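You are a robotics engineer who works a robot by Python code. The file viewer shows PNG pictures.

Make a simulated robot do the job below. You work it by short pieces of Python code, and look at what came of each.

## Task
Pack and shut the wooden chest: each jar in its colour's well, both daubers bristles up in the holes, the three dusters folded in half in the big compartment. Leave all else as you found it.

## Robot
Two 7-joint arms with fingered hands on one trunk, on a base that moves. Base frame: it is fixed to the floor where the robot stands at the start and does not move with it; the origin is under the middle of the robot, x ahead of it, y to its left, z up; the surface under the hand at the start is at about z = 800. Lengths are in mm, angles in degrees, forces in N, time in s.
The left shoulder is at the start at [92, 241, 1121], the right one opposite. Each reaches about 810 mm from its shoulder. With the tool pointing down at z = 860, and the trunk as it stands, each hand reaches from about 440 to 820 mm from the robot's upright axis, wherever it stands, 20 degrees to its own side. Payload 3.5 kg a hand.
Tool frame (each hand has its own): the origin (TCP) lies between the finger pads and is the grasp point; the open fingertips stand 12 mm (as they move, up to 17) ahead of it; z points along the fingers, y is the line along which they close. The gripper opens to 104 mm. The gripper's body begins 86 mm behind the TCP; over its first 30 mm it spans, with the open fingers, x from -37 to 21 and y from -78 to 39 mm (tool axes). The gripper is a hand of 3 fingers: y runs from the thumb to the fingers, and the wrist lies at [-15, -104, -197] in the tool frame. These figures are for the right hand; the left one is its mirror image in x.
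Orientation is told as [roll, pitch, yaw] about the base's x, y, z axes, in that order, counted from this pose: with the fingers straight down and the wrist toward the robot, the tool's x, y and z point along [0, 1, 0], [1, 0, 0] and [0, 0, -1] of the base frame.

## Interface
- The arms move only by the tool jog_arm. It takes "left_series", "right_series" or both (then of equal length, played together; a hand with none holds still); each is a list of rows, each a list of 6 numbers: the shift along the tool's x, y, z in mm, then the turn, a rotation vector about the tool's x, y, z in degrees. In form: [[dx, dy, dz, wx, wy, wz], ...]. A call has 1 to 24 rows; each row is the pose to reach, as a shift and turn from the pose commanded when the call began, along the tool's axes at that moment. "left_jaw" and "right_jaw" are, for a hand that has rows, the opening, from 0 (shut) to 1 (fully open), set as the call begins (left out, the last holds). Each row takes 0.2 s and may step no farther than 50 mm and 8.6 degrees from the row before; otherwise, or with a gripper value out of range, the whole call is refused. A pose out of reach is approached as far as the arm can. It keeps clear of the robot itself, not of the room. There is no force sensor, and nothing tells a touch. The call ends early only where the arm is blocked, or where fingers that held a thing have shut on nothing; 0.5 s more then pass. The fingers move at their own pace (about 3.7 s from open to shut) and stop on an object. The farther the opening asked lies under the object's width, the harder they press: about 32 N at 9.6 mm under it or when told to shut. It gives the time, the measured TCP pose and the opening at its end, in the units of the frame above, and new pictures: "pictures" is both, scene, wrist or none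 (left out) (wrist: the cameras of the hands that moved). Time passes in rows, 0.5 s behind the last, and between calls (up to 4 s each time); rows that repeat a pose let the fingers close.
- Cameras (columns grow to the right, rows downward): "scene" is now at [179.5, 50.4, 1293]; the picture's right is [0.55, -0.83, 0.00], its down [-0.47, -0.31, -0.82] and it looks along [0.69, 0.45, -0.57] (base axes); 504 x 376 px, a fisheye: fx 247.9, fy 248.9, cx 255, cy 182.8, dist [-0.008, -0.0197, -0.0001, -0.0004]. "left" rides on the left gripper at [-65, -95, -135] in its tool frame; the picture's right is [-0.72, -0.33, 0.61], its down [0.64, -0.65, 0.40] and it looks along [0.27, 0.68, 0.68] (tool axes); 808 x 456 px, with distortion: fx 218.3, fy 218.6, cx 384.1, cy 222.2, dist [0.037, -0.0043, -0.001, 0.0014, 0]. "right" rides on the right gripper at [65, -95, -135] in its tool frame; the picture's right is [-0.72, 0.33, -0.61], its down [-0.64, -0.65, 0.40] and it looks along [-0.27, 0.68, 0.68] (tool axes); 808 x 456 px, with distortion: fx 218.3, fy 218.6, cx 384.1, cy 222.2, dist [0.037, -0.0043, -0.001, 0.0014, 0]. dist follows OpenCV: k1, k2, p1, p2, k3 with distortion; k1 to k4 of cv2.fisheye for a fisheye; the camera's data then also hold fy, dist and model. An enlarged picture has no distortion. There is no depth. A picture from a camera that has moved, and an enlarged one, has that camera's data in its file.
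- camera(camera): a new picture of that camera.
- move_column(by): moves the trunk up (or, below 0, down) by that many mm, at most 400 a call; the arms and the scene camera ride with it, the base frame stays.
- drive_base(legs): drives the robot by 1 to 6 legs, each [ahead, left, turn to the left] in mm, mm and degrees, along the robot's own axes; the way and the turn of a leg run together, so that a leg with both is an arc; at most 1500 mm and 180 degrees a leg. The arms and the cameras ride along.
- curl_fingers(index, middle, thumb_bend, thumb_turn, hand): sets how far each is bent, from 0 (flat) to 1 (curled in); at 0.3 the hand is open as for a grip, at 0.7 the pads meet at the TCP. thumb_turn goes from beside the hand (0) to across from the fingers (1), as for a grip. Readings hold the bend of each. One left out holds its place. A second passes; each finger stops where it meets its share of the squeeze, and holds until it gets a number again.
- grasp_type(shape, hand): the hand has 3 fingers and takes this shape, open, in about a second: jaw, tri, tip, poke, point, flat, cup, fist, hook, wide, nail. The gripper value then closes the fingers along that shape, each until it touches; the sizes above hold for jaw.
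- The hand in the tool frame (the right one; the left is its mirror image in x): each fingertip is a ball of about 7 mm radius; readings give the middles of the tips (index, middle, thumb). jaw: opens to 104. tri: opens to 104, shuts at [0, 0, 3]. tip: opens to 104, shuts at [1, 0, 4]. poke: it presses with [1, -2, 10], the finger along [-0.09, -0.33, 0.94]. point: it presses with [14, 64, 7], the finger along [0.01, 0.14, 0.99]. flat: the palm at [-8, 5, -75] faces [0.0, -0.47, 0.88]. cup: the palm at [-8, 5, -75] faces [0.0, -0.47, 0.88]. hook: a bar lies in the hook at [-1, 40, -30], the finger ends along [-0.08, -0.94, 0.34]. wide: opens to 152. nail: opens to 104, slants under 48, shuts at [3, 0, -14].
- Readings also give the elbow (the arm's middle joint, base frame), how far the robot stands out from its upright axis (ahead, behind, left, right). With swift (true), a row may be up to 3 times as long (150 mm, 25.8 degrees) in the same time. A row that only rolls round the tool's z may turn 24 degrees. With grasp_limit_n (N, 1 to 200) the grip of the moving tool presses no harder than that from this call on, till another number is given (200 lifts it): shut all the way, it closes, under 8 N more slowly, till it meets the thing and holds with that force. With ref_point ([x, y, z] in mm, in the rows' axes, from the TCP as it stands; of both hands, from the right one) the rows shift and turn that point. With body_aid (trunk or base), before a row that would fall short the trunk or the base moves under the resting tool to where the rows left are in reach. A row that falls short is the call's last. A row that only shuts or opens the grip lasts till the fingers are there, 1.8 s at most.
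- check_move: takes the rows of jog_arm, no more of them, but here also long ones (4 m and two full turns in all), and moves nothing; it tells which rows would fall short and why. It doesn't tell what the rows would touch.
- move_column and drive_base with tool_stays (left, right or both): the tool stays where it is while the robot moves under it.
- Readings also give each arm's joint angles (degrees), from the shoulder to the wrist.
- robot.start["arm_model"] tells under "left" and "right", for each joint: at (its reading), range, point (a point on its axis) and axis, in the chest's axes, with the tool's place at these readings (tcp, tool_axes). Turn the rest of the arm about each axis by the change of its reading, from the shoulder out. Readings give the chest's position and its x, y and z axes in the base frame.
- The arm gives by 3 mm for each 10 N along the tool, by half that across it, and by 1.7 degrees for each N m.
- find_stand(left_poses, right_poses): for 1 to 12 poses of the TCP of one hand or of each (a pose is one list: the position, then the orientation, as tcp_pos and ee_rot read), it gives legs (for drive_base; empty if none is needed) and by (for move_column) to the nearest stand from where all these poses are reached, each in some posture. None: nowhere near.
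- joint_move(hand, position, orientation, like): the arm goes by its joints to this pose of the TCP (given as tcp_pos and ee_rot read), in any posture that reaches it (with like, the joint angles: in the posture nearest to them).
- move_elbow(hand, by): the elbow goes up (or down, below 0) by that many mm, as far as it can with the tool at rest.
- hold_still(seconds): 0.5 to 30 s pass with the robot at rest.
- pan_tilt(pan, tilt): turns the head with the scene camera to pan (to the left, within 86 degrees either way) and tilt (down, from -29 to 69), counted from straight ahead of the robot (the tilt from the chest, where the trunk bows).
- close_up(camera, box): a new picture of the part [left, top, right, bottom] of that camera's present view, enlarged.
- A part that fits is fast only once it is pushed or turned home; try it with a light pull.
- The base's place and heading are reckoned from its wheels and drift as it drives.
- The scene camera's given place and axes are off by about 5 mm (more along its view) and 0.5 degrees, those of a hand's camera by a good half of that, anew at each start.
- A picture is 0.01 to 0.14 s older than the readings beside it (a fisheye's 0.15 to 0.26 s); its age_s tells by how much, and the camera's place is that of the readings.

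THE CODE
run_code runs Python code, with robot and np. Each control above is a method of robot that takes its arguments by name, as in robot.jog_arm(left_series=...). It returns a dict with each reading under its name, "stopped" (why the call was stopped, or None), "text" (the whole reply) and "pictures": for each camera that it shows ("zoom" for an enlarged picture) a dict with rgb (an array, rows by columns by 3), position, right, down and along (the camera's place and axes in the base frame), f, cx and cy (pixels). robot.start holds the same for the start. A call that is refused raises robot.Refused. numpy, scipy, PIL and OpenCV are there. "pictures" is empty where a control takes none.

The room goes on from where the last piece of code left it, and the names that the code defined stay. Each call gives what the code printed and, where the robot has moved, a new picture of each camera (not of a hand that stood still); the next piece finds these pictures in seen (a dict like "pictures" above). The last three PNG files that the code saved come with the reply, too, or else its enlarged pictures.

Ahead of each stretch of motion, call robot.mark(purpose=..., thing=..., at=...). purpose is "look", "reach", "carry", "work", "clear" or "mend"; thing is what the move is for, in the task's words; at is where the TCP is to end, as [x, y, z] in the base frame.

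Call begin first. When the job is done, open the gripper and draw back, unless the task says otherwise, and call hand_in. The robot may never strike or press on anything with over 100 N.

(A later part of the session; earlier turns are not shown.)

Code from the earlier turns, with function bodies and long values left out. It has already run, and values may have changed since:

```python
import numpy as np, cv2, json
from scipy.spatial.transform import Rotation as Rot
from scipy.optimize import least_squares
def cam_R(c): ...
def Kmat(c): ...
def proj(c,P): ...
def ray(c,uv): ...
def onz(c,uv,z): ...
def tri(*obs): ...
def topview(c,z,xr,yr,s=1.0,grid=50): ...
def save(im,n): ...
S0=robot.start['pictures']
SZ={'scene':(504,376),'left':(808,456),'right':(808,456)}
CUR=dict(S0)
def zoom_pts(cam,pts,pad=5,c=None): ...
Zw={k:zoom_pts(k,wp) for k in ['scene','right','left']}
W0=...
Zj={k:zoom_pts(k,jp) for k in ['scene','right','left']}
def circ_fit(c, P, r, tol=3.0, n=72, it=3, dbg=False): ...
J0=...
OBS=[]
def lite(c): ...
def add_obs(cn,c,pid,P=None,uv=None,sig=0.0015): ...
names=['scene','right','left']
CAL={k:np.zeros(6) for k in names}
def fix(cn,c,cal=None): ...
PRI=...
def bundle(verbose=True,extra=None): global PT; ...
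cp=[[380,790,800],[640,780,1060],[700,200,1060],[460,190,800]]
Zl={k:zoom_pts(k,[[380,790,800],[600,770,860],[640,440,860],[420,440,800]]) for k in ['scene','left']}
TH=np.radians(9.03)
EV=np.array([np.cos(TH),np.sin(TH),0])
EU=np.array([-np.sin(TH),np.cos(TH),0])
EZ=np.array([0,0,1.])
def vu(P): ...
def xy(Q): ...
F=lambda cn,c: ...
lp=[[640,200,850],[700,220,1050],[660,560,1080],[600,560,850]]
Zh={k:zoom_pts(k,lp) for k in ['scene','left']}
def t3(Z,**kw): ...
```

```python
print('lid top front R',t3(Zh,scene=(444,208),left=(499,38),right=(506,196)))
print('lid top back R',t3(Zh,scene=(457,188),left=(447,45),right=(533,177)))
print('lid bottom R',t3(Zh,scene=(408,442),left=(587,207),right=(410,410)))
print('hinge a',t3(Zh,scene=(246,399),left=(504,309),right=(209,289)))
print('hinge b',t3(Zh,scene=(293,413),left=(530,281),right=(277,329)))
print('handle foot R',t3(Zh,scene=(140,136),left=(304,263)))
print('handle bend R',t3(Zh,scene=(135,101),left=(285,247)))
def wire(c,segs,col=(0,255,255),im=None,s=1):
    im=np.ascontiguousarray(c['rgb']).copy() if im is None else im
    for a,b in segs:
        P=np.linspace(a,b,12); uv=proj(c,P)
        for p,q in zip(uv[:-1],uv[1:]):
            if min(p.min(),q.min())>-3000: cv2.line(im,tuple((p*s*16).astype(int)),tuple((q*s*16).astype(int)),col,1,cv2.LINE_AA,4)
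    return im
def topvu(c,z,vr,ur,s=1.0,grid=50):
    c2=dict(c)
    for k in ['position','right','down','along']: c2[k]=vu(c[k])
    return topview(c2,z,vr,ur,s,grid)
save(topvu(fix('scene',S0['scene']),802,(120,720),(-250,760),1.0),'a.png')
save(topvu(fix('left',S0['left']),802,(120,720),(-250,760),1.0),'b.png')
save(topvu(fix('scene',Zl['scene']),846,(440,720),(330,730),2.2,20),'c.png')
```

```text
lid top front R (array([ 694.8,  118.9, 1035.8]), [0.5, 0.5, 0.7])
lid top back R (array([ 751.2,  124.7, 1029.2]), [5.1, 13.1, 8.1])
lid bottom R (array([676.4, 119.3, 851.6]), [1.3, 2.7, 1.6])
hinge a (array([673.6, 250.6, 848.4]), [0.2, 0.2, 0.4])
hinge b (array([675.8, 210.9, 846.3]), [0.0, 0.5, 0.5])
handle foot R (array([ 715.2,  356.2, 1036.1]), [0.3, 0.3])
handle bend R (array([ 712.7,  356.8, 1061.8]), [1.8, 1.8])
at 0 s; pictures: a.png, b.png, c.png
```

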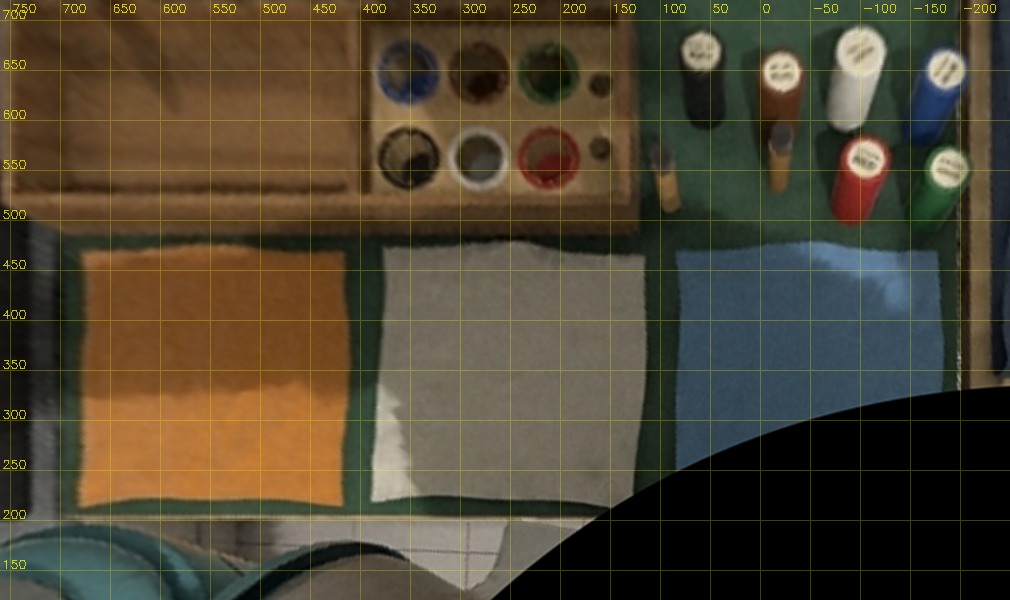

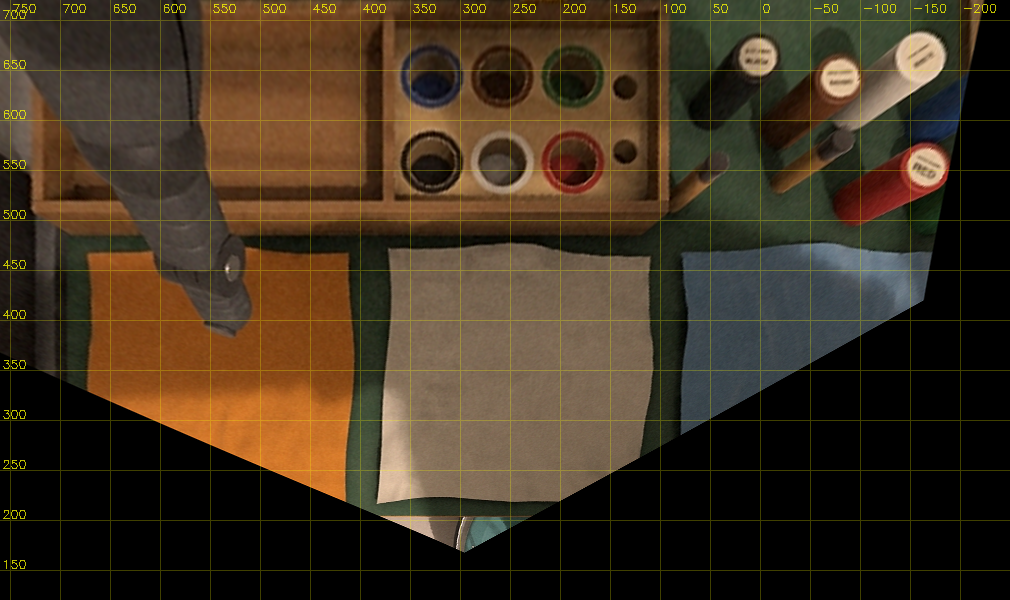

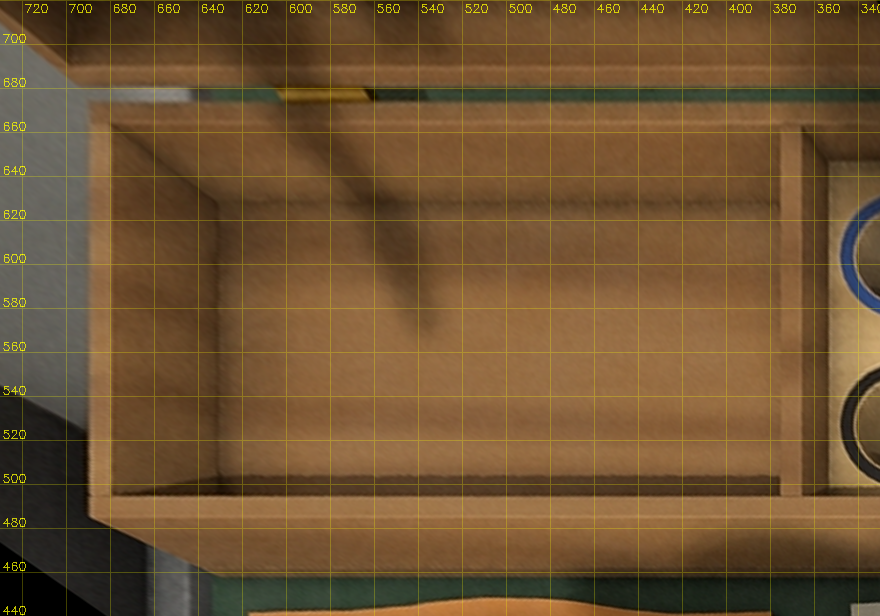

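```python
def circ(P,r,z,n=24):
    a=np.linspace(0,2*np.pi,n+1); Q=np.stack([P[0]+r*np.cos(a),P[1]+r*np.sin(a),np.full(n+1,z)],1); return list(zip(Q[:-1],Q[1:]))
for o in OBS:
    if o[2]=='j_green':
        c=fix('scene',o[1]); d=cam_R(c)@(cam_R(o[1]).T@o[3]); JG=c['position']+d*(862.1-c['position'][2])/d[2]
print(JG,vu(JG))
JAR={k[2:]:PT[k].copy() for k in PT if k[:2]=='j_'}; JAR['green']=JG
WELL={k[2:]:PT[k].copy() for k in PT if k[:2]=='w_'}
zz=zoom_pts('left',[[480,180,800],[600,160,870],[600,50,870],[510,50,800]],pad=3)
c=fix('left',zz); segs=[]
for k in['black','brown']: segs+=circ(JAR[k],19.5,801.5)+circ(JAR[k],19.5,860)
for k in['d1','d2']: segs+=circ(JAR[k],9.5,801.5)+circ(JAR[k],9.5,850)
save(wire(c,segs),'a.png')
zz=zoom_pts('scene',[[490,20,800],[550,20,870],[550,-110,870],[500,-100,800]],pad=3)
c=fix('scene',zz); segs=[]
for k in['red','green']: segs+=circ(JAR[k],19.5,801.5)+circ(JAR[k],19.5,860)
save(wire(c,segs),'b.png')
zz=zoom_pts('right',[[460,330,830],[540,330,830],[540,200,830],[480,200,830]],pad=3)
c=fix('right',zz); segs=[]
for k in['red','white']: segs+=circ(WELL[k],22,830.4)+circ(WELL[k],22,809)
segs+=circ(WELL['hf'],11.2,830.4)+circ(WELL['hf'],11.2,809)
save(wire(c,segs),'c.png')
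```

```text
[525.1 -83.2 862.1] [ 505.6 -164.6  862.1]
at 0 s; pictures: a.png, b.png, c.png
```

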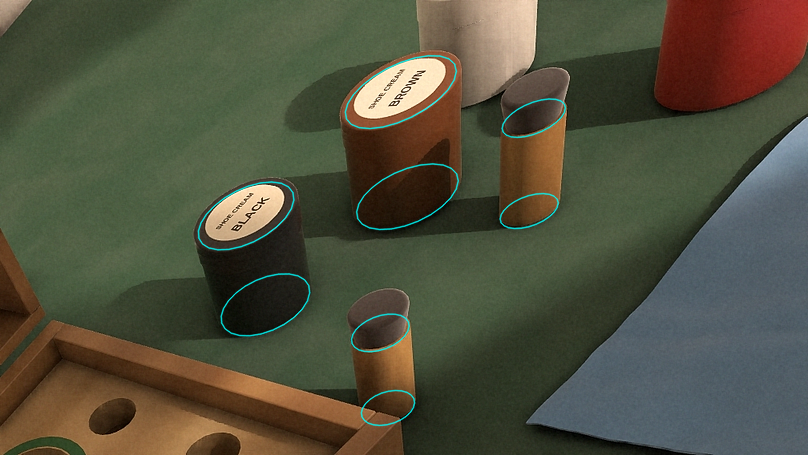

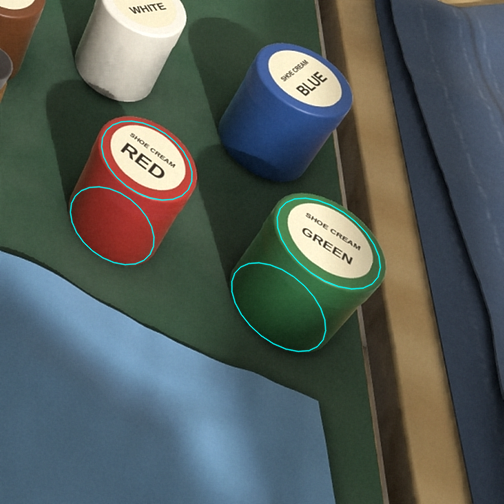

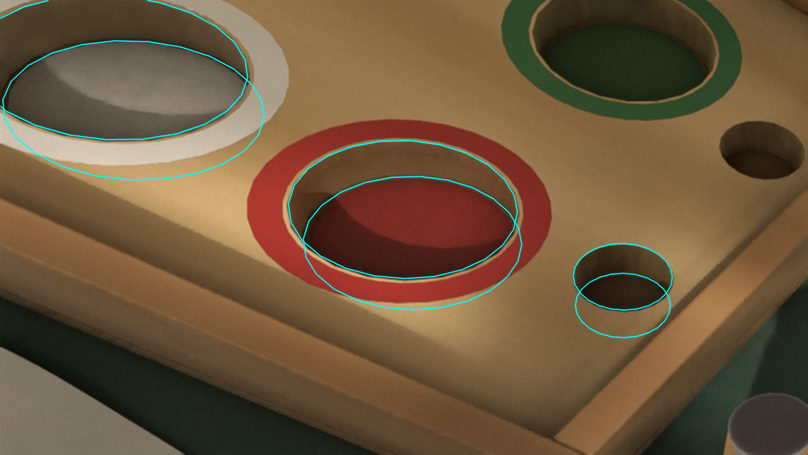

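```python
from scipy.spatial.transform import Slerp
R0=np.array([[0,1,0],[1,0,0],[0,0,-1.]]).T
def RM(rpy): return Rot.from_euler('xyz',rpy,degrees=True).as_matrix()@R0
def RPY(R): return Rot.from_matrix(R@R0.T).as_euler('xyz',degrees=True)
LAST=robot.start
CMD={h:(np.array(LAST[h+'_tcp_pos'],float),RM(LAST[h+'_ee_rot'])) for h in('left','right')}
def asR(o): 
    o=np.array(o,float); return o if o.shape==(3,3) else RM(o)
def dense(start,wps,rad=40):
    P=[np.array(start[0],float)]+[np.array(w[0],float) for w in wps]; Rs=[start[1]]+[asR(w[1]) for w in wps]
    n=len(P); L=[max(np.linalg.norm(P[i+1]-P[i]),1e-6) for i in range(n-1)]
    sl=Slerp(np.arange(n),Rot.from_matrix(np.array(Rs)))
    Q=[np.r_[P[i],i] for i in range(n)]; out=[Q[0]]
    for i in range(1,n-1):
        r=wps[i-1][2] if len(wps[i-1])>2 else rad
        a=Q[i]+(Q[i-1]-Q[i])*min(r/L[i-1],0.5); b=Q[i]+(Q[i+1]-Q[i])*min(r/L[i],0.5)
        out+=list(np.linspace(out[-1],a,40)[1:])
        t=np.linspace(0,1,40)[1:,None]; out+=list((1-t)**2*a+2*t*(1-t)*Q[i]+t**2*b)
    out+=list(np.linspace(out[-1],Q[-1],40)[1:]); out=np.array(out)
    return out[:,:3],sl(np.clip(out[:,3],0,n-1))
def timed(P,R,v=42,w=7.5,a0=16,a1=10,n=None):
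    ds=np.maximum(np.linalg.norm(np.diff(P,axis=0),axis=1),np.degrees((R[:-1].inv()*R[1:]).magnitude())*v/w)+1e-9
    s=np.r_[0,np.cumsum(ds)]; S=s[-1]; g=np.linspace(0,S,801); m=(g[1:]+g[:-1])/2
    vel=np.minimum(v,np.minimum(np.sqrt(2*a0*m),np.sqrt(2*a1*(S-m))))
    t=np.r_[0,np.cumsum(np.diff(g)/vel)]; N=n or max(1,int(np.ceil(t[-1]-0.15)))
    sk=np.interp(np.linspace(0,t[-1],N+1)[1:],t,g)
    sl=Slerp(s,R)
    return [(np.array([np.interp(x,s,P[:,j]) for j in range(3)]),sl(min(x,S)).as_matrix()) for x in sk]
def plan(h,wps,rad=40,start=None,**k): return timed(*dense(start or CMD[h],wps,rad),**k)
def rows(h,poses):
    p0,Rr=CMD[h]
    return [np.r_[Rr.T@(p-p0),Rot.from_matrix(Rr.T@R).as_rotvec(degrees=True)].round(3).tolist() for p,R in poses]
def status(r,hs=('left','right')):
    print('t',r['time_s'],'stopped',r['stopped'])
    for h in hs:
        p=np.array(r[h+'_tcp_pos']); print(' ',h,p,r[h+'_ee_rot'],'open',r[h+'_opening'],'err',p-CMD[h][0],'q',np.round(r[h+'_joint angles']).astype(int).tolist())
def run(left=None,right=None,lj=None,rj=None,pics='both',**kw):
    global LAST
    a={}; S={'left':left,'right':right}; N=max(len(s) for s in S.values() if s)
    for h,j in(('left',lj),('right',rj)):
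        if S[h]:
            S[h]=S[h]+[S[h][-1]]*(N-len(S[h])); a[h+'_series']=rows(h,S[h])
            if j is not None: a[h+'_jaw']=float(np.clip(j/104,0,1))
    if pics: a['pictures']=pics
    r=robot.jog_arm(**a,**kw); LAST=r
    for h in S:
        if S[h]: CMD[h]=S[h][-1]
    CUR.update({k:v for k,v in r['pictures'].items() if k in SZ})
    status(r,[h for h in S if S[h]])
    if r['stopped']: print(r['text'])
    return r
def chk(**kw):
    r=robot.check_move(**{h+'_series':rows(h,[(np.array(p,float),asR(o)) for p,o in s]) for h,s in kw.items()}); print(r['text'][:900]); return r
def at(P,z): return np.array([P[0],P[1],z],float)
park=([400,-330,1080],[0,0,10])
chk(right=[park])
r=chk(left=[(at(JAR['black'],900),[0,0,-15]),(at(JAR['black'],856),[0,0,-15]),(at(WELL['black'],940),[0,0,0]),(at(WELL['black'],864),[0,0,0])],)
print(r.keys())
for k in ['white','blue','green','red']:
    for yw in(-15,-30):
        print(k,yw,robot.find_stand(left_poses=[list(at(JAR[k],856))+[0,0,yw],list(at(JAR[k],940))+[0,0,yw]])['text'][:200])
```

```text
every row is in reach
right fingertips at the last pose, as now bent (base frame): [[456.0, -314.0, 1077.0], [460.0, -331.0, 1076.0], [342.0, -340.0, 1078.0]]
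every row is in reach
left fingertips at the last pose, as now bent (base frame): [[538.0, 405.0, 861.0], [539.0, 422.0, 860.0], [421.0, 411.0, 862.0]]
dict_keys(['stopped', 'text', 'every row is in reach', 'left fingertips at the last pose, as now bent (base frame)', 'pictures'])
white -15 legs: [[0.0, -75.0, 0.0]]
by: 0.0
white -30 legs: [[0.0, -75.0, 0.0]]
by: 0.0
blue -15 legs: [[0.0, 0.0, -15.0]]
by: 0.0
blue -30 legs: [[0.0, 0.0, -15.0]]
by: 0.0
green -15 legs: []
by: 0.0
green -30 legs: [[0.0, 0.0, -15.0]]
by: 0.0
red -15 legs: []
by: 100.0
red -30 legs: []
by: 100.0
at 0 s; pictures: scene
```

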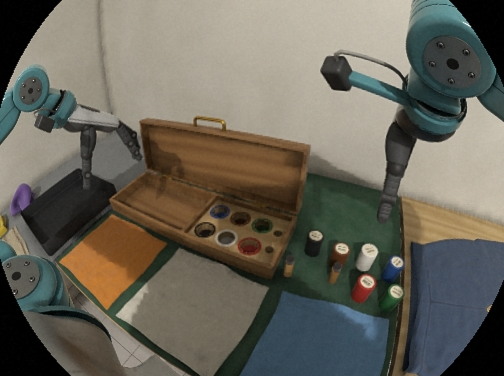

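```python
AM=robot.start['arm_model']
def fk(h,q,full=False):
    m=AM[h]; R=np.eye(3); t=np.zeros(3); pts=[]
    for i in range(7):
        a=np.array(m['axis'][i]); a=a/np.linalg.norm(a); p=np.array(m['point'][i]); pts.append(R@p+t)
        Ri=Rot.from_rotvec(a*np.radians(q[i]-m['at'][i])).as_matrix()
        t=R@(p-Ri@p)+t; R=R@Ri
    out=(R@np.array(m['tcp'])+t, R@np.array(m['tool_axes']).T)
    return out+(np.array(pts),) if full else out
def chest(r=None):
    r=r or LAST; return np.array(r['chest position'],float),np.array(r['chest axes'],float).T
def ik(h,p,R,ch=None,q0=None,ntry=1):
    cp,cR=ch or chest(); pc=cR.T@(np.array(p)-cp); Rc=cR.T@asR(R); rg=np.array(AM[h]['range']); best=None
    rng=np.random.default_rng(0)
    for k in range(ntry):
        q=np.array(q0 if q0 is not None else LAST[h+'_joint angles'],float) if k==0 else rng.uniform(rg[:,0],rg[:,1])
        def f(q):
            a,b=fk(h,q); mg=np.minimum(q-rg[:,0],rg[:,1]-q)
            return np.r_[a-pc,300*Rot.from_matrix(b@Rc.T).as_rotvec(),0.02*np.maximum(0,35-mg)]
        s=least_squares(f,np.clip(q,rg[:,0]+.1,rg[:,1]-.1),bounds=(rg[:,0],rg[:,1]),max_nfev=60)
        if best is None or s.cost<best.cost-1e-3: best=s
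    q=best.x; mg=np.minimum(q-rg[:,0],rg[:,1]-q)
    return q,float(np.linalg.norm(best.fun[:6])),mg.min(),int(mg.argmin()),cp+cR@fk(h,q,True)[2][3]
print(fk('left',AM['left']['at'])[1], chest()[1].T@RM([0,0,0]))
for k in JAR:
    for yw in(0,-25):
        q,e,m,j,el=ik('left',at(JAR[k],856),[0,0,yw]); print(k,yw,q.round(),round(e,1),round(m),j,el)
for k in ['white','blue','green','red']:
    r=robot.check_move(left_series=rows('left',[(at(JAR[k],940),RM([0,0,-20])),(at(JAR[k],856),RM([0,0,-20]))]),right_series=rows('right',[(np.array(park[0],float),RM(park[1]))]*2)); print(k,r['text'][:500])
```

```text
[[-0.   1.   0.2]
 [ 1.   0.   0. ]
 [ 0.   0.2 -1. ]] [[ 0.   1.   0.2]
 [ 1.   0.   0. ]
 [ 0.   0.2 -1. ]]
black 0 [ 69.  33. -60. 102.  34. -85.  56.] 0.0 30 5 [326.  381.9 989.8]
black -25 [ 67.  36. -54. 100.  48. -73.  26.] 0.0 42 5 [313.1 398.9 987. ]
blue 0 [ 77.  -5. -66.  69.  24. -86.  62.] 0.0 18 1 [ 367.4  186.8 1006. ]
blue -25 [ 80.   3. -70.  73.  40. -71.  41.] 0.0 26 1 [ 377.   227.7 1018.2]
brown 0 [ 71.  21. -63.  98.  30. -90.  61.] 0.0 25 5 [348.8 326.8 984.7]
brown -25 [ 67.  25. -56.  98.  40. -78.  32.] 0.0 37 5 [334.9 346.  973.2]
d1 0 [ 85.  49. -86. 127.  40. -82.  80.] 0.0 17 3 [ 303.7  449.  1060.5]
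d1 -25 [ 68.  53. -64. 124.  48. -71.  43.] 0.0 20 3 [ 267.5  465.7 1019.1]
d2 0 [ 83.  27. -82. 111.  38. -89.  80.] 0.0 26 5 [ 360.4  352.9 1035.6]
d2 -25 [ 71.  31. -66. 111.  41. -79.  45.] 0.0 33 3 [331.8 373.6 991.7]
red 0 [ 91.  14. -91. 103.  42. -89.  90.] 0.0 26 5 [ 387.1  283.3 1065.7]
red -25 [ 83.  21. -81. 105.  42. -77.  59.] 0.0 38 5 [ 370.1  319.6 1029.4]
white 0 [ 74.   8. -63.  82.  26. -88.  59.] 0.0 27 5 [365.3 254.9 990.3]
white -25 [ 72.  12. -59.  83.  37. -76.  32.] 0.0 35 1 [360.  281.  984.9]
green 0 [ 88.  -0. -88.  89.  40. -90.  88.] 0.0 23 1 [ 385.9  209.7 1053. ]
green -25 [ 90.   7. -89.  93.  45. -73.  66.] 0.0 30 1 [ 388.7  250.3 1059.2]
white every row is in reach
left fingertips at the last pose, as now bent (base frame): [[668.0, -16.0, 853.0], [674.0, -1.0, 852.0], [560.0, 29.0, 854.0]]
right fingertips at the last pose, as now bent (base frame): [[456.0, -314.0, 1077.0], [460.0, -331.0, 1076.0], [342.0, -340.0, 1078.0]]
blue every row is in reach
left fingertips at the last pose, as now bent (base frame): [[663.0, -92.0, 853.0], [669.0, -77.0, 852.0], [555.0, -47.0, 854.0]]
right fingertips at the last pose, as now bent (base frame): [[456.0, -314.0, 1077.0], [460.0, -331.0, 1076.0], [342.0, -340.0, 1078.0]]
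green every row is in reach
left fingertips at the last pose, as now bent (base frame): [[578.0, -109.0, 853.0], [585.0, -93.0, 852.0], [470.0, -63.0, 854.0]]
right fingertips at the last pose, as now bent (base frame): [[456.0, -314.0, 1077.0], [460.0, -331.0, 1076.0], [342.0, -340.0, 1078.0]]
red every row is in reach
left fingertips at the last pose, as now bent (base frame): [[575.0, -35.0, 853.0], [581.0, -19.0, 852.0], [467.0, 11.0, 854.0]]
right fingertips at the last pose, as now bent (base frame): [[456.0, -314.0, 1077.0], [460.0, -331.0, 1076.0], [342.0, -340.0, 1078.0]]
at 0 s; pictures: scene
```

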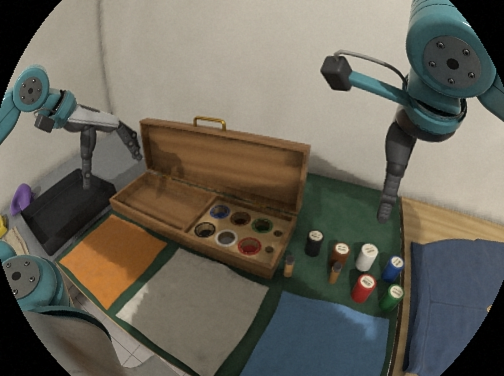

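```python
YW=-12
for k in WELL:
    for z in (864,940):
        q,e,m,j,el=ik('left',at(WELL[k],z),[0,0,YW if k[0]!='h' else 9]); print(k,z,q.round(),round(e,1),round(m),j,el)
def tool2base(R,v): return asR(R)@np.array(v,float)
GO=np.array([1.0,0,0])   # jar axis in the left tool frame (between thumb line and finger groove)
def tcp_for(P,z,o,off=GO): return at(P,z)-tool2base(o,off)
o=[0,0,YW]
pl=plan('left',[(tcp_for(JAR['black'],960,o),o,50),(tcp_for(JAR['black'],905,o),o)],v=40)
pr=plan('right',[([420,-340,1080],[0,0,5])],v=45)
print(len(pl),len(pr))
print(robot.check_move(left_series=rows('left',pl),right_series=rows('right',pr+[pr[-1]]*(len(pl)-len(pr))))['text'])
robot.mark(purpose='reach',thing='black jar',at=pl[-1][0].round().tolist())
r=run(left=pl,right=pr,lj=58)
print(r['left_fingertips'],r['chest position'],r['robot x, y, heading'])
```

```text
black 864 [ 64.  89. -63. 115.  73. -44.  20.] 0.0 29 3 [ 123.1  541.8 1113. ]
black 940 [ 64.  91. -49. 116.  82. -57.  17.] 0.0 28 3 [ 118.5  542.4 1124.2]
blue 864 [ 62.  73. -52.  96.  74. -54.   8.] 0.0 48 3 [ 187.4  522.6 1064.5]
blue 940 [ 64.  72. -40.  97.  76. -68.   7.] 0.0 47 5 [ 195.4  520.7 1069.5]
brown 864 [ 61.  66. -49. 101.  63. -61.  20.] 0.0 43 3 [ 214.3  506.  1040.7]
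brown 940 [ 63.  62. -36. 102.  66. -76.  17.] 0.0 39 5 [ 228.6  499.5 1042.7]
green 864 [ 60.  55. -46. 104.  54. -69.  27.] 0.0 40 3 [ 247.5  476.5 1011.2]
green 940 [ 68.  54. -42. 105.  59. -80.  26.] 0.0 35 5 [ 264.3  474.2 1033.8]
hb 864 [ 71.  48. -62. 109.  40. -83.  62.] 0.0 32 5 [ 287.7  449.  1020.2]
hb 940 [ 82.  49. -62. 110.  49. -90.  61.] 0.0 25 5 [ 301.8  450.9 1060.7]
hf 864 [ 77.  56. -73. 123.  41. -84.  75.] 0.0 21 3 [ 271.1  473.9 1047.7]
hf 940 [105.  57. -90. 125.  57. -83.  78.] 0.0 19 3 [ 279.2  478.7 1130.4]
red 864 [ 60.  68. -54. 124.  52. -66.  42.] 0.0 20 3 [ 202.   512.6 1045.3]
red 940 [ 63.  66. -42. 125.  62. -79.  38.] 0.0 19 3 [ 216.1  508.  1050.8]
white 864 [ 58.  80. -54. 121.  61. -54.  33.] 0.0 23 3 [ 157.3  533.8 1081.6]
white 940 [ 62.  80. -43. 122.  71. -67.  29.] 0.0 22 3 [ 161.2  534.  1090.5]
15 12
every row is in reach
left fingertips at the last pose, as now bent (base frame): [[648.0, 129.0, 902.0], [652.0, 145.0, 901.0], [535.0, 159.0, 903.0]]
right fingertips at the last pose, as now bent (base frame): [[477.0, -329.0, 1077.0], [480.0, -346.0, 1076.0], [361.0, -345.0, 1078.0]]
t 3.5 stopped None
  left [592.4 146.3 904.7] [0.1, -0.1, -12.1] open 57.4 err [ 0.2 -0.3 -0.3] q [72, 34, -53, 103, 43, -85, 41]
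  right [ 419.8 -340.1 1079.6] [0.3, -0.1, 4.7] open 103.7 err [-0.2 -0.1 -0.4] q [119, 85, -72, 130, -90, 88, -139]
[[-6.5, 36.7, 4.2], [10.8, 35.8, 3.1], [0.2, -36.7, 2.7]] [72.7, -0.1, 1124.7] [-2.2, -2.5, 0.0]
at 4 s; pictures: scene, right, left
```

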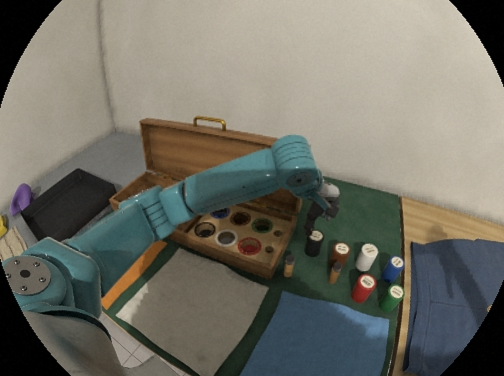

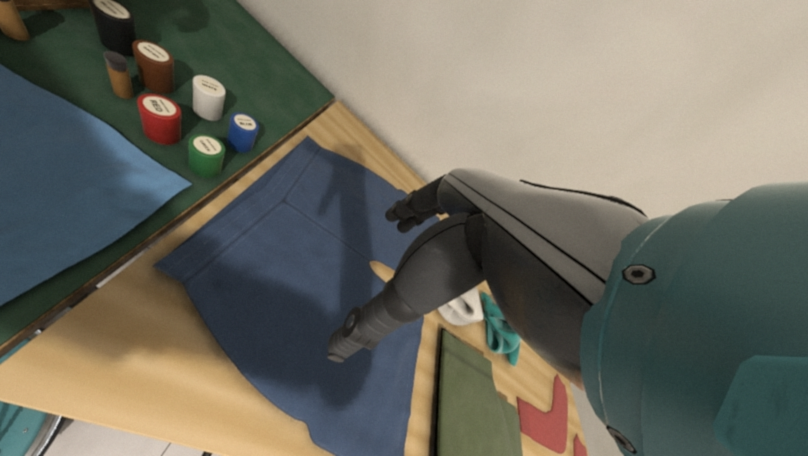

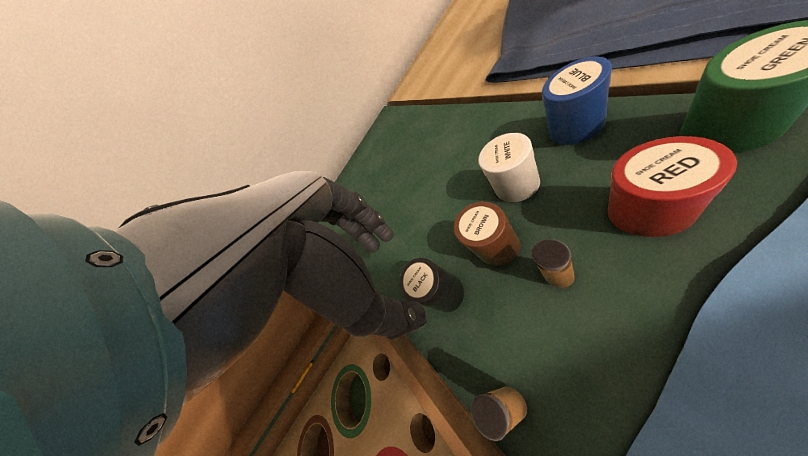

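```python
RAD={'j':16.0,'w':29.1,'d':10.0,'h':11.2}
def rad_of(pid):
    n=pid[2:]
    if n in('d1','d2'): return 10.0
    if n in('hb','hf'): return 11.2
    return RAD[pid[0]]
def observe(cn,pids,add=True,tol=2.0,sigmm=0.25):
    cf=fix(cn,CUR[cn]); out={}
    for pid in pids:
        P=PT[pid] if pid in PT else JAR[pid[2:]]; r0=rad_of(pid)
        z=zoom_pts(cn,[a for a,b in circ(P,r0+5,P[2])],pad=2,c=cf); zf=fix(cn,z)
        P2,r,e=circ_fit(zf,P,r0,tol=tol); out[pid]=P2
        print(cn,pid,P2,'d',(P2-P)[:2],'r',round(r,2),'e',round(e,2))
        if add and e<0.3 and abs(r-r0)<0.7:
            add_obs(cn,z,pid,uv=proj(zf,P2)[0],sig=max(0.0007,sigmm/np.linalg.norm(P2-z['position'])))
    return out
observe('left',['j_black','j_brown','j_white','j_blue','j_red','j_green','j_d1','j_d2','w_green','w_hb','w_hf'])
observe('right',['j_brown','j_white','j_blue','j_red','j_green'])
bundle()
c=fix('left',CUR['left']); z=fix('left',zoom_pts('left',[a for a,b in circ(CMD['left'][0],60,890)],c=c))
def tips(h,r=None):
    r=r or LAST; return np.array(r[h+'_tcp_pos'])+np.array(r[h+'_fingertips'])@RM(r[h+'_ee_rot']).T
def draw_tips(c,h,im=None):
    im=np.ascontiguousarray(c['rgb']).copy() if im is None else im
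    for T in tips(h):
        d=T-c['position']; d/=np.linalg.norm(d); e1=np.cross(d,[0,0,1]); e1/=np.linalg.norm(e1); e2=np.cross(d,e1)
        a=np.linspace(0,2*np.pi,17); Q=T+7*(np.outer(np.cos(a),e1)+np.outer(np.sin(a),e2)); im=wire(c,list(zip(Q[:-1],Q[1:])),(255,0,255),im)
    return im
save(draw_tips(z,'left'),'a.png')
```

```text
left j_black [593.9 147.1 862.1] d [ 1.4 -0.5] r 15.91 e 0.01
left j_brown [587.1  74.8 862.1] d [ 1.4 -0.1] r 15.93 e 0.01
left j_white [616.4   9.4 862.1] d [1.3 0.2] r 15.96 e 0.07
left j_blue [611.4 -66.  862.6] d [1.4 1. ] r 15.89 e 0.0
left j_red [523.9  -9.3 862.1] d [1.7 0.4] r 15.92 e 0.01
left j_green [526.8 -82.5 862.1] d [1.7 0.7] r 15.92 e 0.01
left j_d1 [498.5 167.5 863.6] d [ 2.1 -0.9] r 10.07 e 0.07
left j_d2 [533.2  66.6 863.7] d [ 1.4 -0.1] r 10.25 e 0.2
left w_green [581.3 292.3 830.3] d [ 1.6 -1.2] r 29.16 e 0.07
left w_hb [578.9 242.8 830.1] d [ 1.5 -1. ] r 11.31 e 0.07
left w_hf [520.3 233.4 830.2] d [ 1.8 -1. ] r 11.32 e 0.01
right j_brown [586.   75.5 862.1] d [0.3 0.7] r 16.79 e 0.68
right j_white [615.8   9.9 862.1] d [0.7 0.8] r 16.73 e 0.67
right j_blue [610.4 -67.8 862.6] d [ 0.4 -0.7] r 18.11 e 0.48
right j_red [522.7 -12.2 862.1] d [ 0.5 -2.5] r 15.98 e 0.01
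right j_green [525.6 -85.7 862.1] d [ 0.5 -2.5] r 15.99 e 0.0
scene [-0.4 -0.8 -8.6] [-0.01, -0.08, -0.08]
right [-0.2  0.6  0.9] [0.15, -0.06, -0.19]
left [-0.7 -0.6  1.7] [-0.03, -0.14, -0.07]
j_black [594.7 148.1 860.5] [0.1 0.2 0.1 0.1]
j_blue [613.7 -67.9 859.9] [0.2 0.3 0.1]
j_brown [588.2  75.  860.3] [0.  0.3 0.1 0.1]
j_d1 [498.4 168.6 861.5] [0.7 0.4 0.4 0.3]
j_d2 [533.7  66.6 862.1] [0.7 0.4 0.3 0.2]
j_green [527.8 -84.1 860. ] [0.1 0.1 0.1]
j_red [524.6 -10.2 860. ] [0.2 0.2 0.2 0.1 0.2]
j_white [618.1   8.9 860. ] [0.  0.3 0.1 0.1]
w_black [481.4 411.8 828.6] [0.2 0.1 0.1]
w_blue [560.5 424.6 828.4] [0.1 0.2 0.2]
w_brown [570.9 359.6 828.4] [0.1 0.2 0.2]
w_green [581.5 294.5 828.5] [0.2 0.2 0.1 0.3]
w_hb [579.3 244.6 828.3] [0.1 0.2 0.1 0.1]
w_hf [520.2 235.  828.3] [0.1 0.4 0.3 0.1]
w_red [502.4 281.7 828.6] [0.1 0.1 0.1]
w_white [491.9 346.7 828.7] [0.1 0.1 0.1]
at 4 s; pictures: a.png
```

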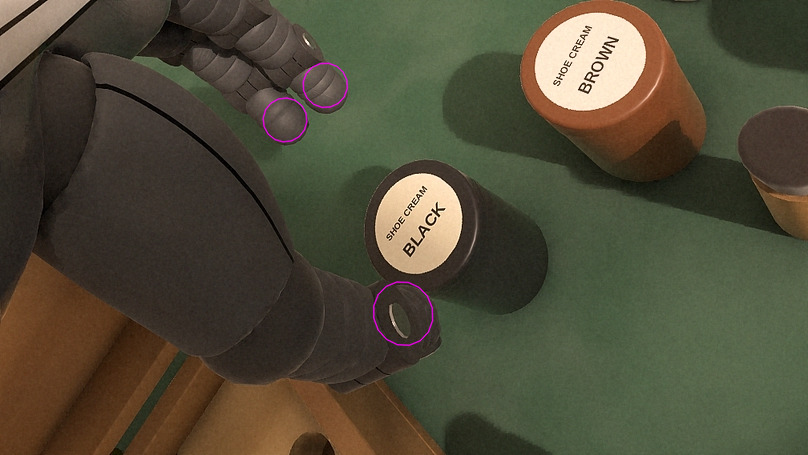

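```python
def upd():
    for k in PT:
        if k[:2]=='j_': JAR[k[2:]]=PT[k].copy()
        if k[:2]=='w_': WELL[k[2:]]=PT[k].copy()
upd()
def hold(h,n): return [CMD[h]]*n
pl=plan('left',[(tcp_for(JAR['black'],852,o),o)],v=25,a1=8)
robot.mark(purpose='reach',thing='black jar',at=pl[-1][0].round().tolist())
r=run(left=pl,pics=None)
r=run(left=hold('left',1),lj=0,grasp_limit_n=14,pics='wrist')
print(r['left_fingertips'],r['left_bend'])
def inhand(r0=16.0,ztop=None,guess=None,show=True):
    # centre of the held thing's top in the tool frame
    p=np.array(LAST['left_tcp_pos']); R=RM(LAST['left_ee_rot']); cf=fix('left',CUR['left'])
    P=p+R@np.array(guess)
    z=fix('left',zoom_pts('left',[a for a,b in circ(P,r0+12,P[2])]+[a for a,b in circ(P,r0+12,P[2]-62)],pad=2,c=cf))
    P2,rr,e=circ_fit(z,P,r0,tol=3); t=R.T@(P2-p)
    print('top',P2,'r',round(rr,2),'e',round(e,2),'tool',np.round(t,2).tolist())
    return t,P2,z
t,P2,z=inhand(guess=[1,0,LAST['left_tcp_pos'][2]-JAR['black'][2]])
save(draw_tips(z,'left',wire(z,circ(P2,16,P2[2])+circ(P2,20,P2[2]-60.5))),'a.png')
```

```text
t 5.0 stopped None
  left [594.6 147.5 851.8] [0.1, -0.1, -12.0] open 57.4 err [ 0.1  0.4 -0.2] q [67, 34, -56, 101, 39, -78, 42]
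t 6.9 stopped None
  left [594.6 147.6 852. ] [0.1, -0.2, -12.0] open 36.9 err [0.1 0.5 0. ] q [67, 34, -56, 101, 39, -78, 42]
[[-5.9, 25.0, 4.3], [11.3, 24.6, 2.9], [0.3, -27.0, 3.0]] [0.56, 0.57, 0.56, 1.0]
top [593.3 148.9 860.5] r 16.11 e 0.09 tool [1.01, -1.51, -8.46]
at 7 s; pictures: scene, left, a.png
```

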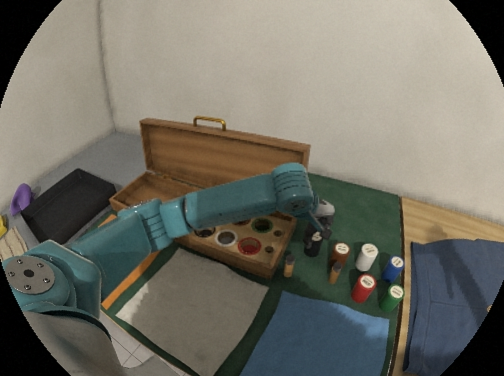

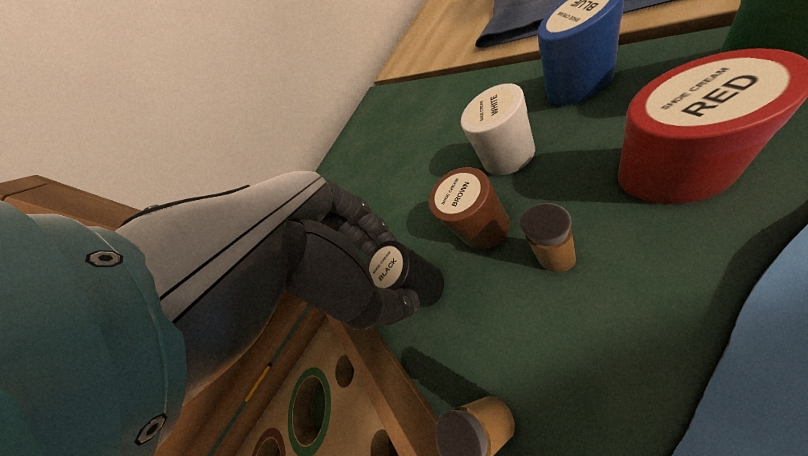

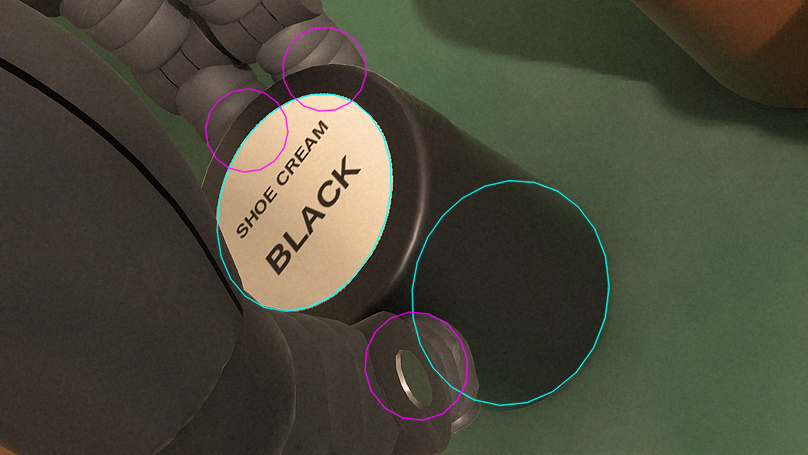

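```python
off=np.array([t[0],t[1],0])
p0=CMD['left'][0]
pl=plan('left',[(at(p0,935),o,45),(tcp_for(WELL['black'],935,o,off),o,35),(tcp_for(WELL['black'],890,o,off),o)],v=42)
robot.mark(purpose='carry',thing='black jar',at=pl[-1][0].round().tolist())
print(len(pl))
r=run(left=pl)
t,P2,z=inhand(guess=t)
save(draw_tips(z,'left',wire(z,circ(P2,16,P2[2])+circ(P2,20,P2[2]-60.5)+circ(WELL['black'],29.1,WELL['black'][2]))),'a.png')
ob=observe('left',['w_white','w_red','w_green','w_brown','w_blue','w_hb','w_hf'])
```

```text
13
t 9.9 stopped None
  left [482.8 410.9 889.9] [0.1, -0.1, -12.0] open 34.4 err [ 0.1  0.4 -0.1] q [45, 90, -40, 116, 76, -48, 18]
top [481.1 412.  898.4] r 15.95 e 0.09 tool [0.73, -1.91, -8.46]
left w_white [491.8 347.1 828.7] d [-0.1  0.4] r 29.29 e 0.06
left w_red [502.3 282.2 828.6] d [-0.2  0.5] r 29.35 e 0.07
left w_green [581.2 294.9 828.5] d [-0.3  0.4] r 29.36 e 0.07
left w_brown [570.7 360.  828.4] d [-0.2  0.4] r 29.37 e 0.07
left w_blue [560.3 425.1 828.4] d [-0.1  0.4] r 29.44 e 0.54
left w_hb [579.  245.2 828.3] d [-0.4  0.6] r 11.37 e 0.06
left w_hf [519.9 235.5 828.3] d [-0.3  0.5] r 11.38 e 0.07
at 10 s; pictures: scene, left, a.png
```

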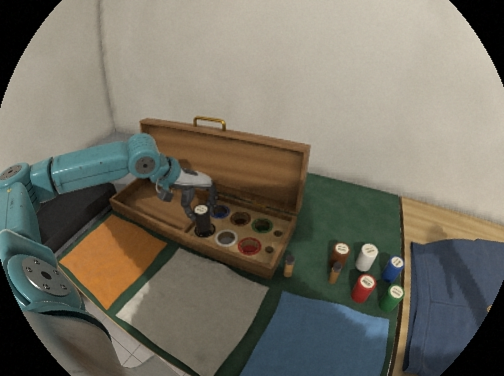

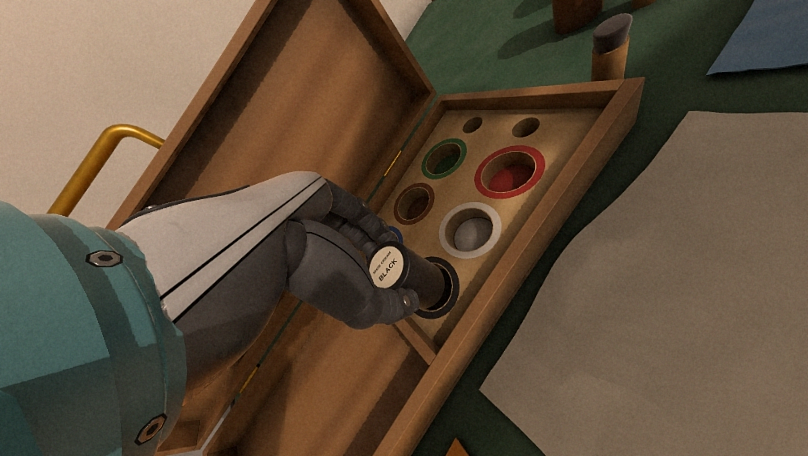

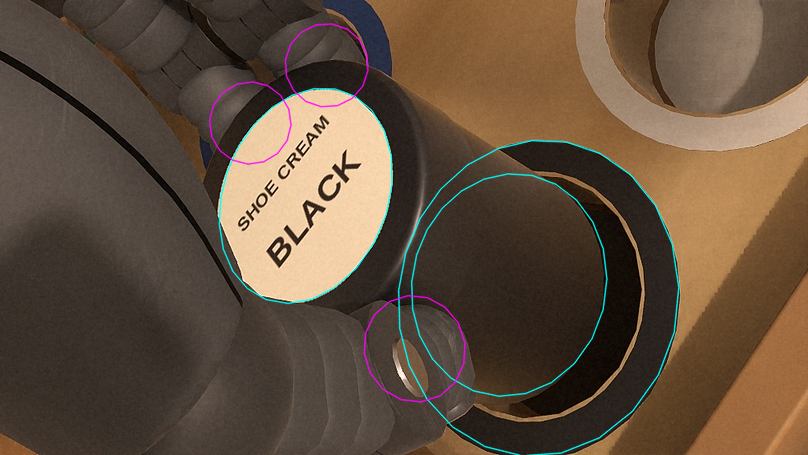

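```python
bundle(False); upd(); print(CAL['left'][:3],np.degrees(CAL['left'][3:])*10, WELL['black'],JAR['brown'])
def gam(c,g=0.5):
    c=dict(c); c['rgb']=(255*(c['rgb']/255.)**g).astype(np.uint8); return c
t,P2,z=inhand(guess=t)
z2=fix('left',zoom_pts('left',[a for a,b in circ(P2,30,835)],pad=1,c=fix('left',CUR['left'])))
save(wire(gam(z2),circ(P2,20,P2[2]-60.5,48)+circ(WELL['black'],22,WELL['black'][2],48)),'a.png')
z3=fix('scene',zoom_pts('scene',[a for a,b in circ(P2,45,825)]+[a for a,b in circ(P2,45,905)],pad=1))
save(wire(gam(z3,0.7),circ(P2,20,P2[2]-60.5,48)+circ(P2,20.5,P2[2]-1,48)+circ(WELL['black'],22,WELL['black'][2],48)),'b.png')
```

```text
[-1.3 -0.7  2.9] [-0.4 -1.5 -0.7] [482.6 412.5 827.9] [589.6  75.4 859.4]
top [481.9 412.2 898.4] r 15.88 e 0.11 tool [1.13, -1.16, -8.46]
at 10 s; pictures: a.png, b.png
```

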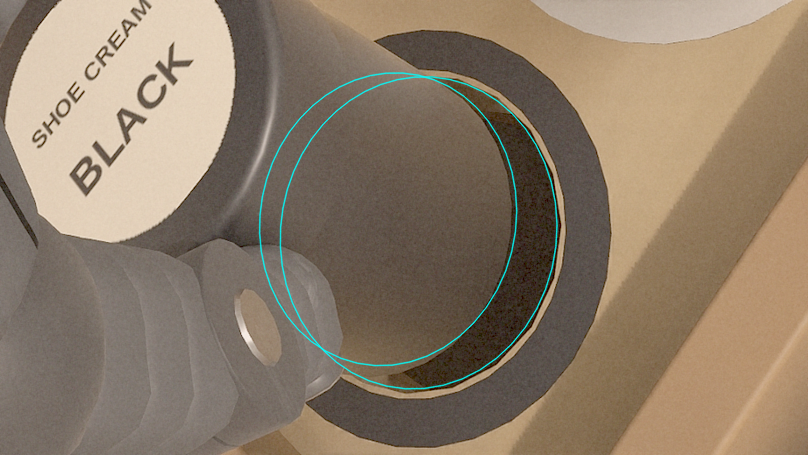

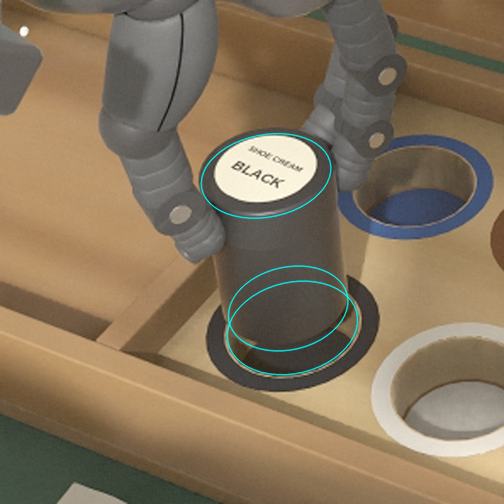

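```python
p0=CMD['left'][0]+[1.8,-0.6,0]
pl=plan('left',[(at(p0,884),o,3),(at(p0,860.5),o)],v=10,a0=6,a1=4)
robot.mark(purpose='carry',thing='black jar',at=pl[-1][0].round().tolist())
r=run(left=pl)
t2,P2,z=inhand(guess=t)
z3=fix('scene',zoom_pts('scene',[a for a,b in circ(P2,45,825)]+[a for a,b in circ(P2,45,905)],pad=1))
save(gam(z3,0.7)['rgb'],'b.png')
```

```text
t 11.2 stopped None
  left [484.6 410.3 860.5] [0.1, -0.1, -12.0] open 34.4 err [0.1 0.4 0. ] q [42, 88, -42, 114, 72, -45, 20]
top [483.7 411.5 869. ] r 15.88 e 0.09 tool [1.05, -1.13, -8.46]
at 11 s; pictures: scene, left, b.png
```

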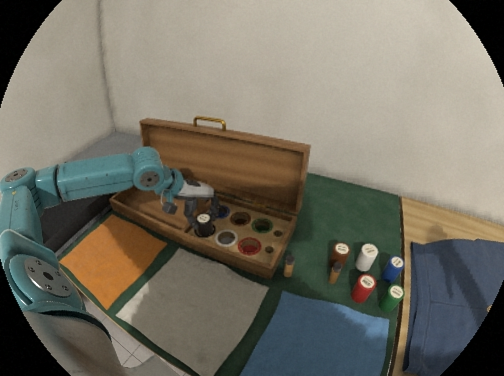

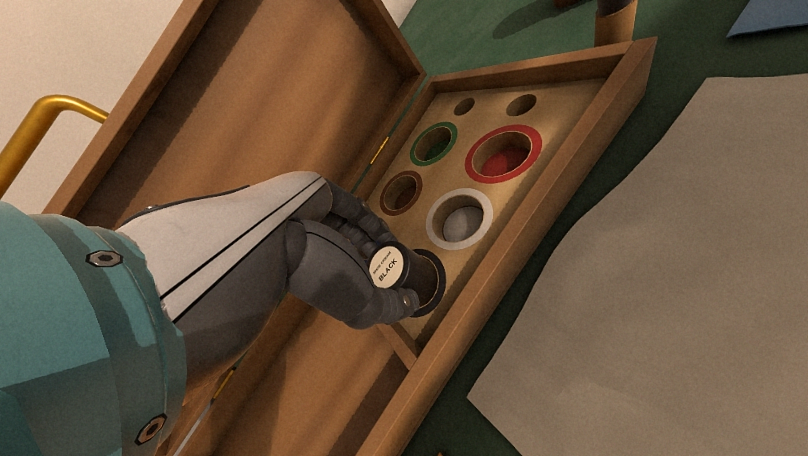

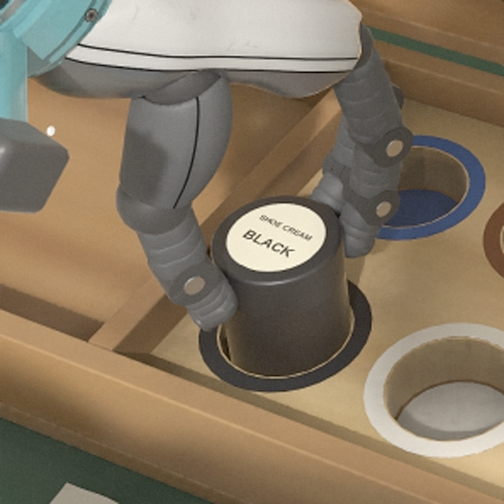

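```python
GO=np.array([1.2,-0.8,0])
def release_and_pick(name,o2,zg=851.5,jaw=58,zfly=915,off=GO,lim=14,label=None):
    p0,Rr=CMD['left']; P=JAR[name]
    pl=plan('left',[(at(p0,zfly),Rr,25),(tcp_for(P,zfly,o2,off),o2,28),(tcp_for(P,zg,o2,off),o2)],v=46,a0=16,a1=10)
    pl=hold('left',2)+pl
    assert len(pl)<=24,len(pl)
    robot.mark(purpose='reach',thing=label or name+' jar',at=pl[-1][0].round().tolist())
    r=run(left=pl,lj=jaw,pics='wrist')
    if r['stopped'] or np.linalg.norm(np.array(r['left_tcp_pos'])-CMD['left'][0])>2.5: raise SystemExit('off')
    r=run(left=hold('left',1),lj=0,grasp_limit_n=lim,pics='wrist')
    print(r['left_fingertips'])
    return inhand(r0=rad_of('j_'+name),guess=[off[0],off[1],r['left_tcp_pos'][2]-P[2]])
def carry(name,well,o2,t,zfly=945,zh=890,label=None,h=60.5,rb=20):
    p0,Rr=CMD['left']; off=np.array([t[0],t[1],0]); Wp=WELL[well]
    pl=plan('left',[(at(p0,zfly),Rr,30),(tcp_for(Wp,zfly,o2,off),o2,25),(tcp_for(Wp,zh,o2,off),o2)],v=46)
    robot.mark(purpose='carry',thing=label or name+' jar',at=pl[-1][0].round().tolist())
    r=run(left=pl)
    t,P2,z=inhand(r0=rad_of('j_'+name),guess=t)
    z2=fix('left',zoom_pts('left',[a for a,b in circ(P2,rb+12,835)],pad=1,c=fix('left',CUR['left'])))
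    rw=22 if rb>15 else 11.2
    save(wire(gam(z2,0.7),circ(Wp,rb,P2[2]-h,48)+circ(Wp,rw,Wp[2],48)),'a.png')
    z3=fix('scene',zoom_pts('scene',[a for a,b in circ(P2,rb+22,825)]+[a for a,b in circ(P2,rb+22,905)],pad=1))
    save(wire(gam(z3,0.7),circ(Wp,rb,P2[2]-h,48)+circ(Wp,rw,Wp[2],48)),'b.png')
    print('well',Wp,'top-well',(P2-Wp)[:2])
    return t,P2
t,P2,z=release_and_pick('blue',o)
```

```text
t 16.4 stopped None
  left [615.4 -69.2 851.4] [0.1, -0.1, -12.1] open 56.2 err [-0.  -0.4 -0.1] q [79, -2, -70, 70, 32, -77, 53]
t 18.1 stopped None
  left [615.3 -69.1 851.2] [0.1, -0.2, -12.1] open 35.1 err [-0.1 -0.3 -0.3] q [79, -1, -70, 70, 32, -77, 53]
[[-6.5, 23.1, 3.9], [11.7, 23.8, 3.8], [-0.2, -26.4, 4.0]]
top [615.  -67.  859.4] r 16.09 e 0.07 tool [2.03, -0.73, -8.15]
at 18 s; pictures: scene, left, 079_zoom.png
```

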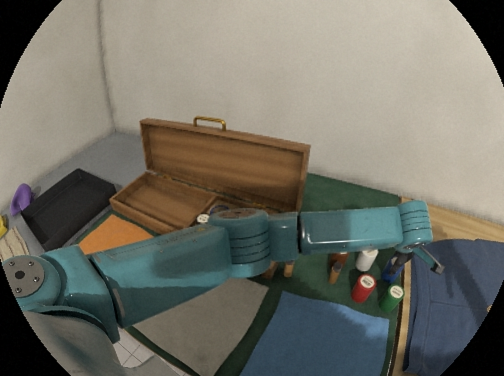

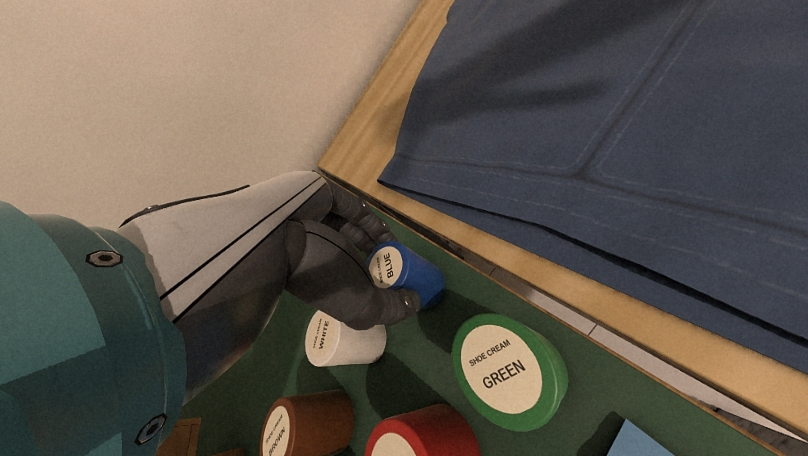

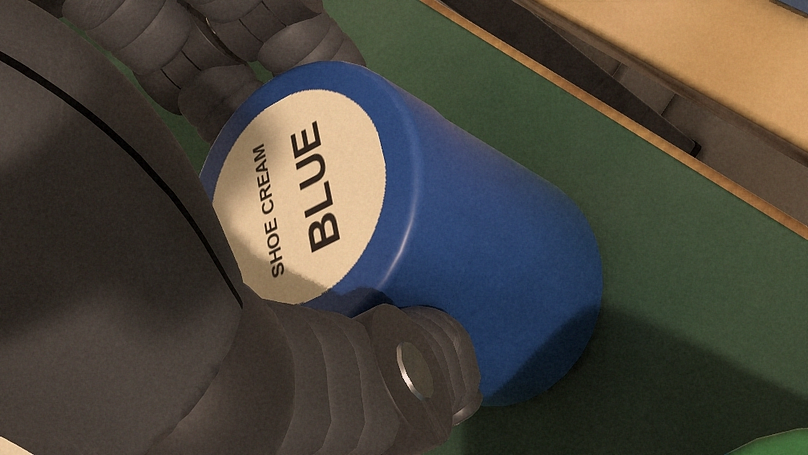

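```python
t,P2=carry('blue','blue',o,t)
```

```text
t 22.0 stopped None
  left [562.5 423.4 889.1] [0.1, -0.2, -12.1] open 34.4 err [ 0.5  0.2 -0.9] q [58, 71, -42, 96, 73, -60, 7]
top [562.1 425.6 897.3] r 16.11 e 0.11 tool [2.05, -0.79, -8.15]
well [561.7 425.4 827.7] top-well [0.4 0.2]
at 22 s; pictures: scene, left, a.png, b.png
```

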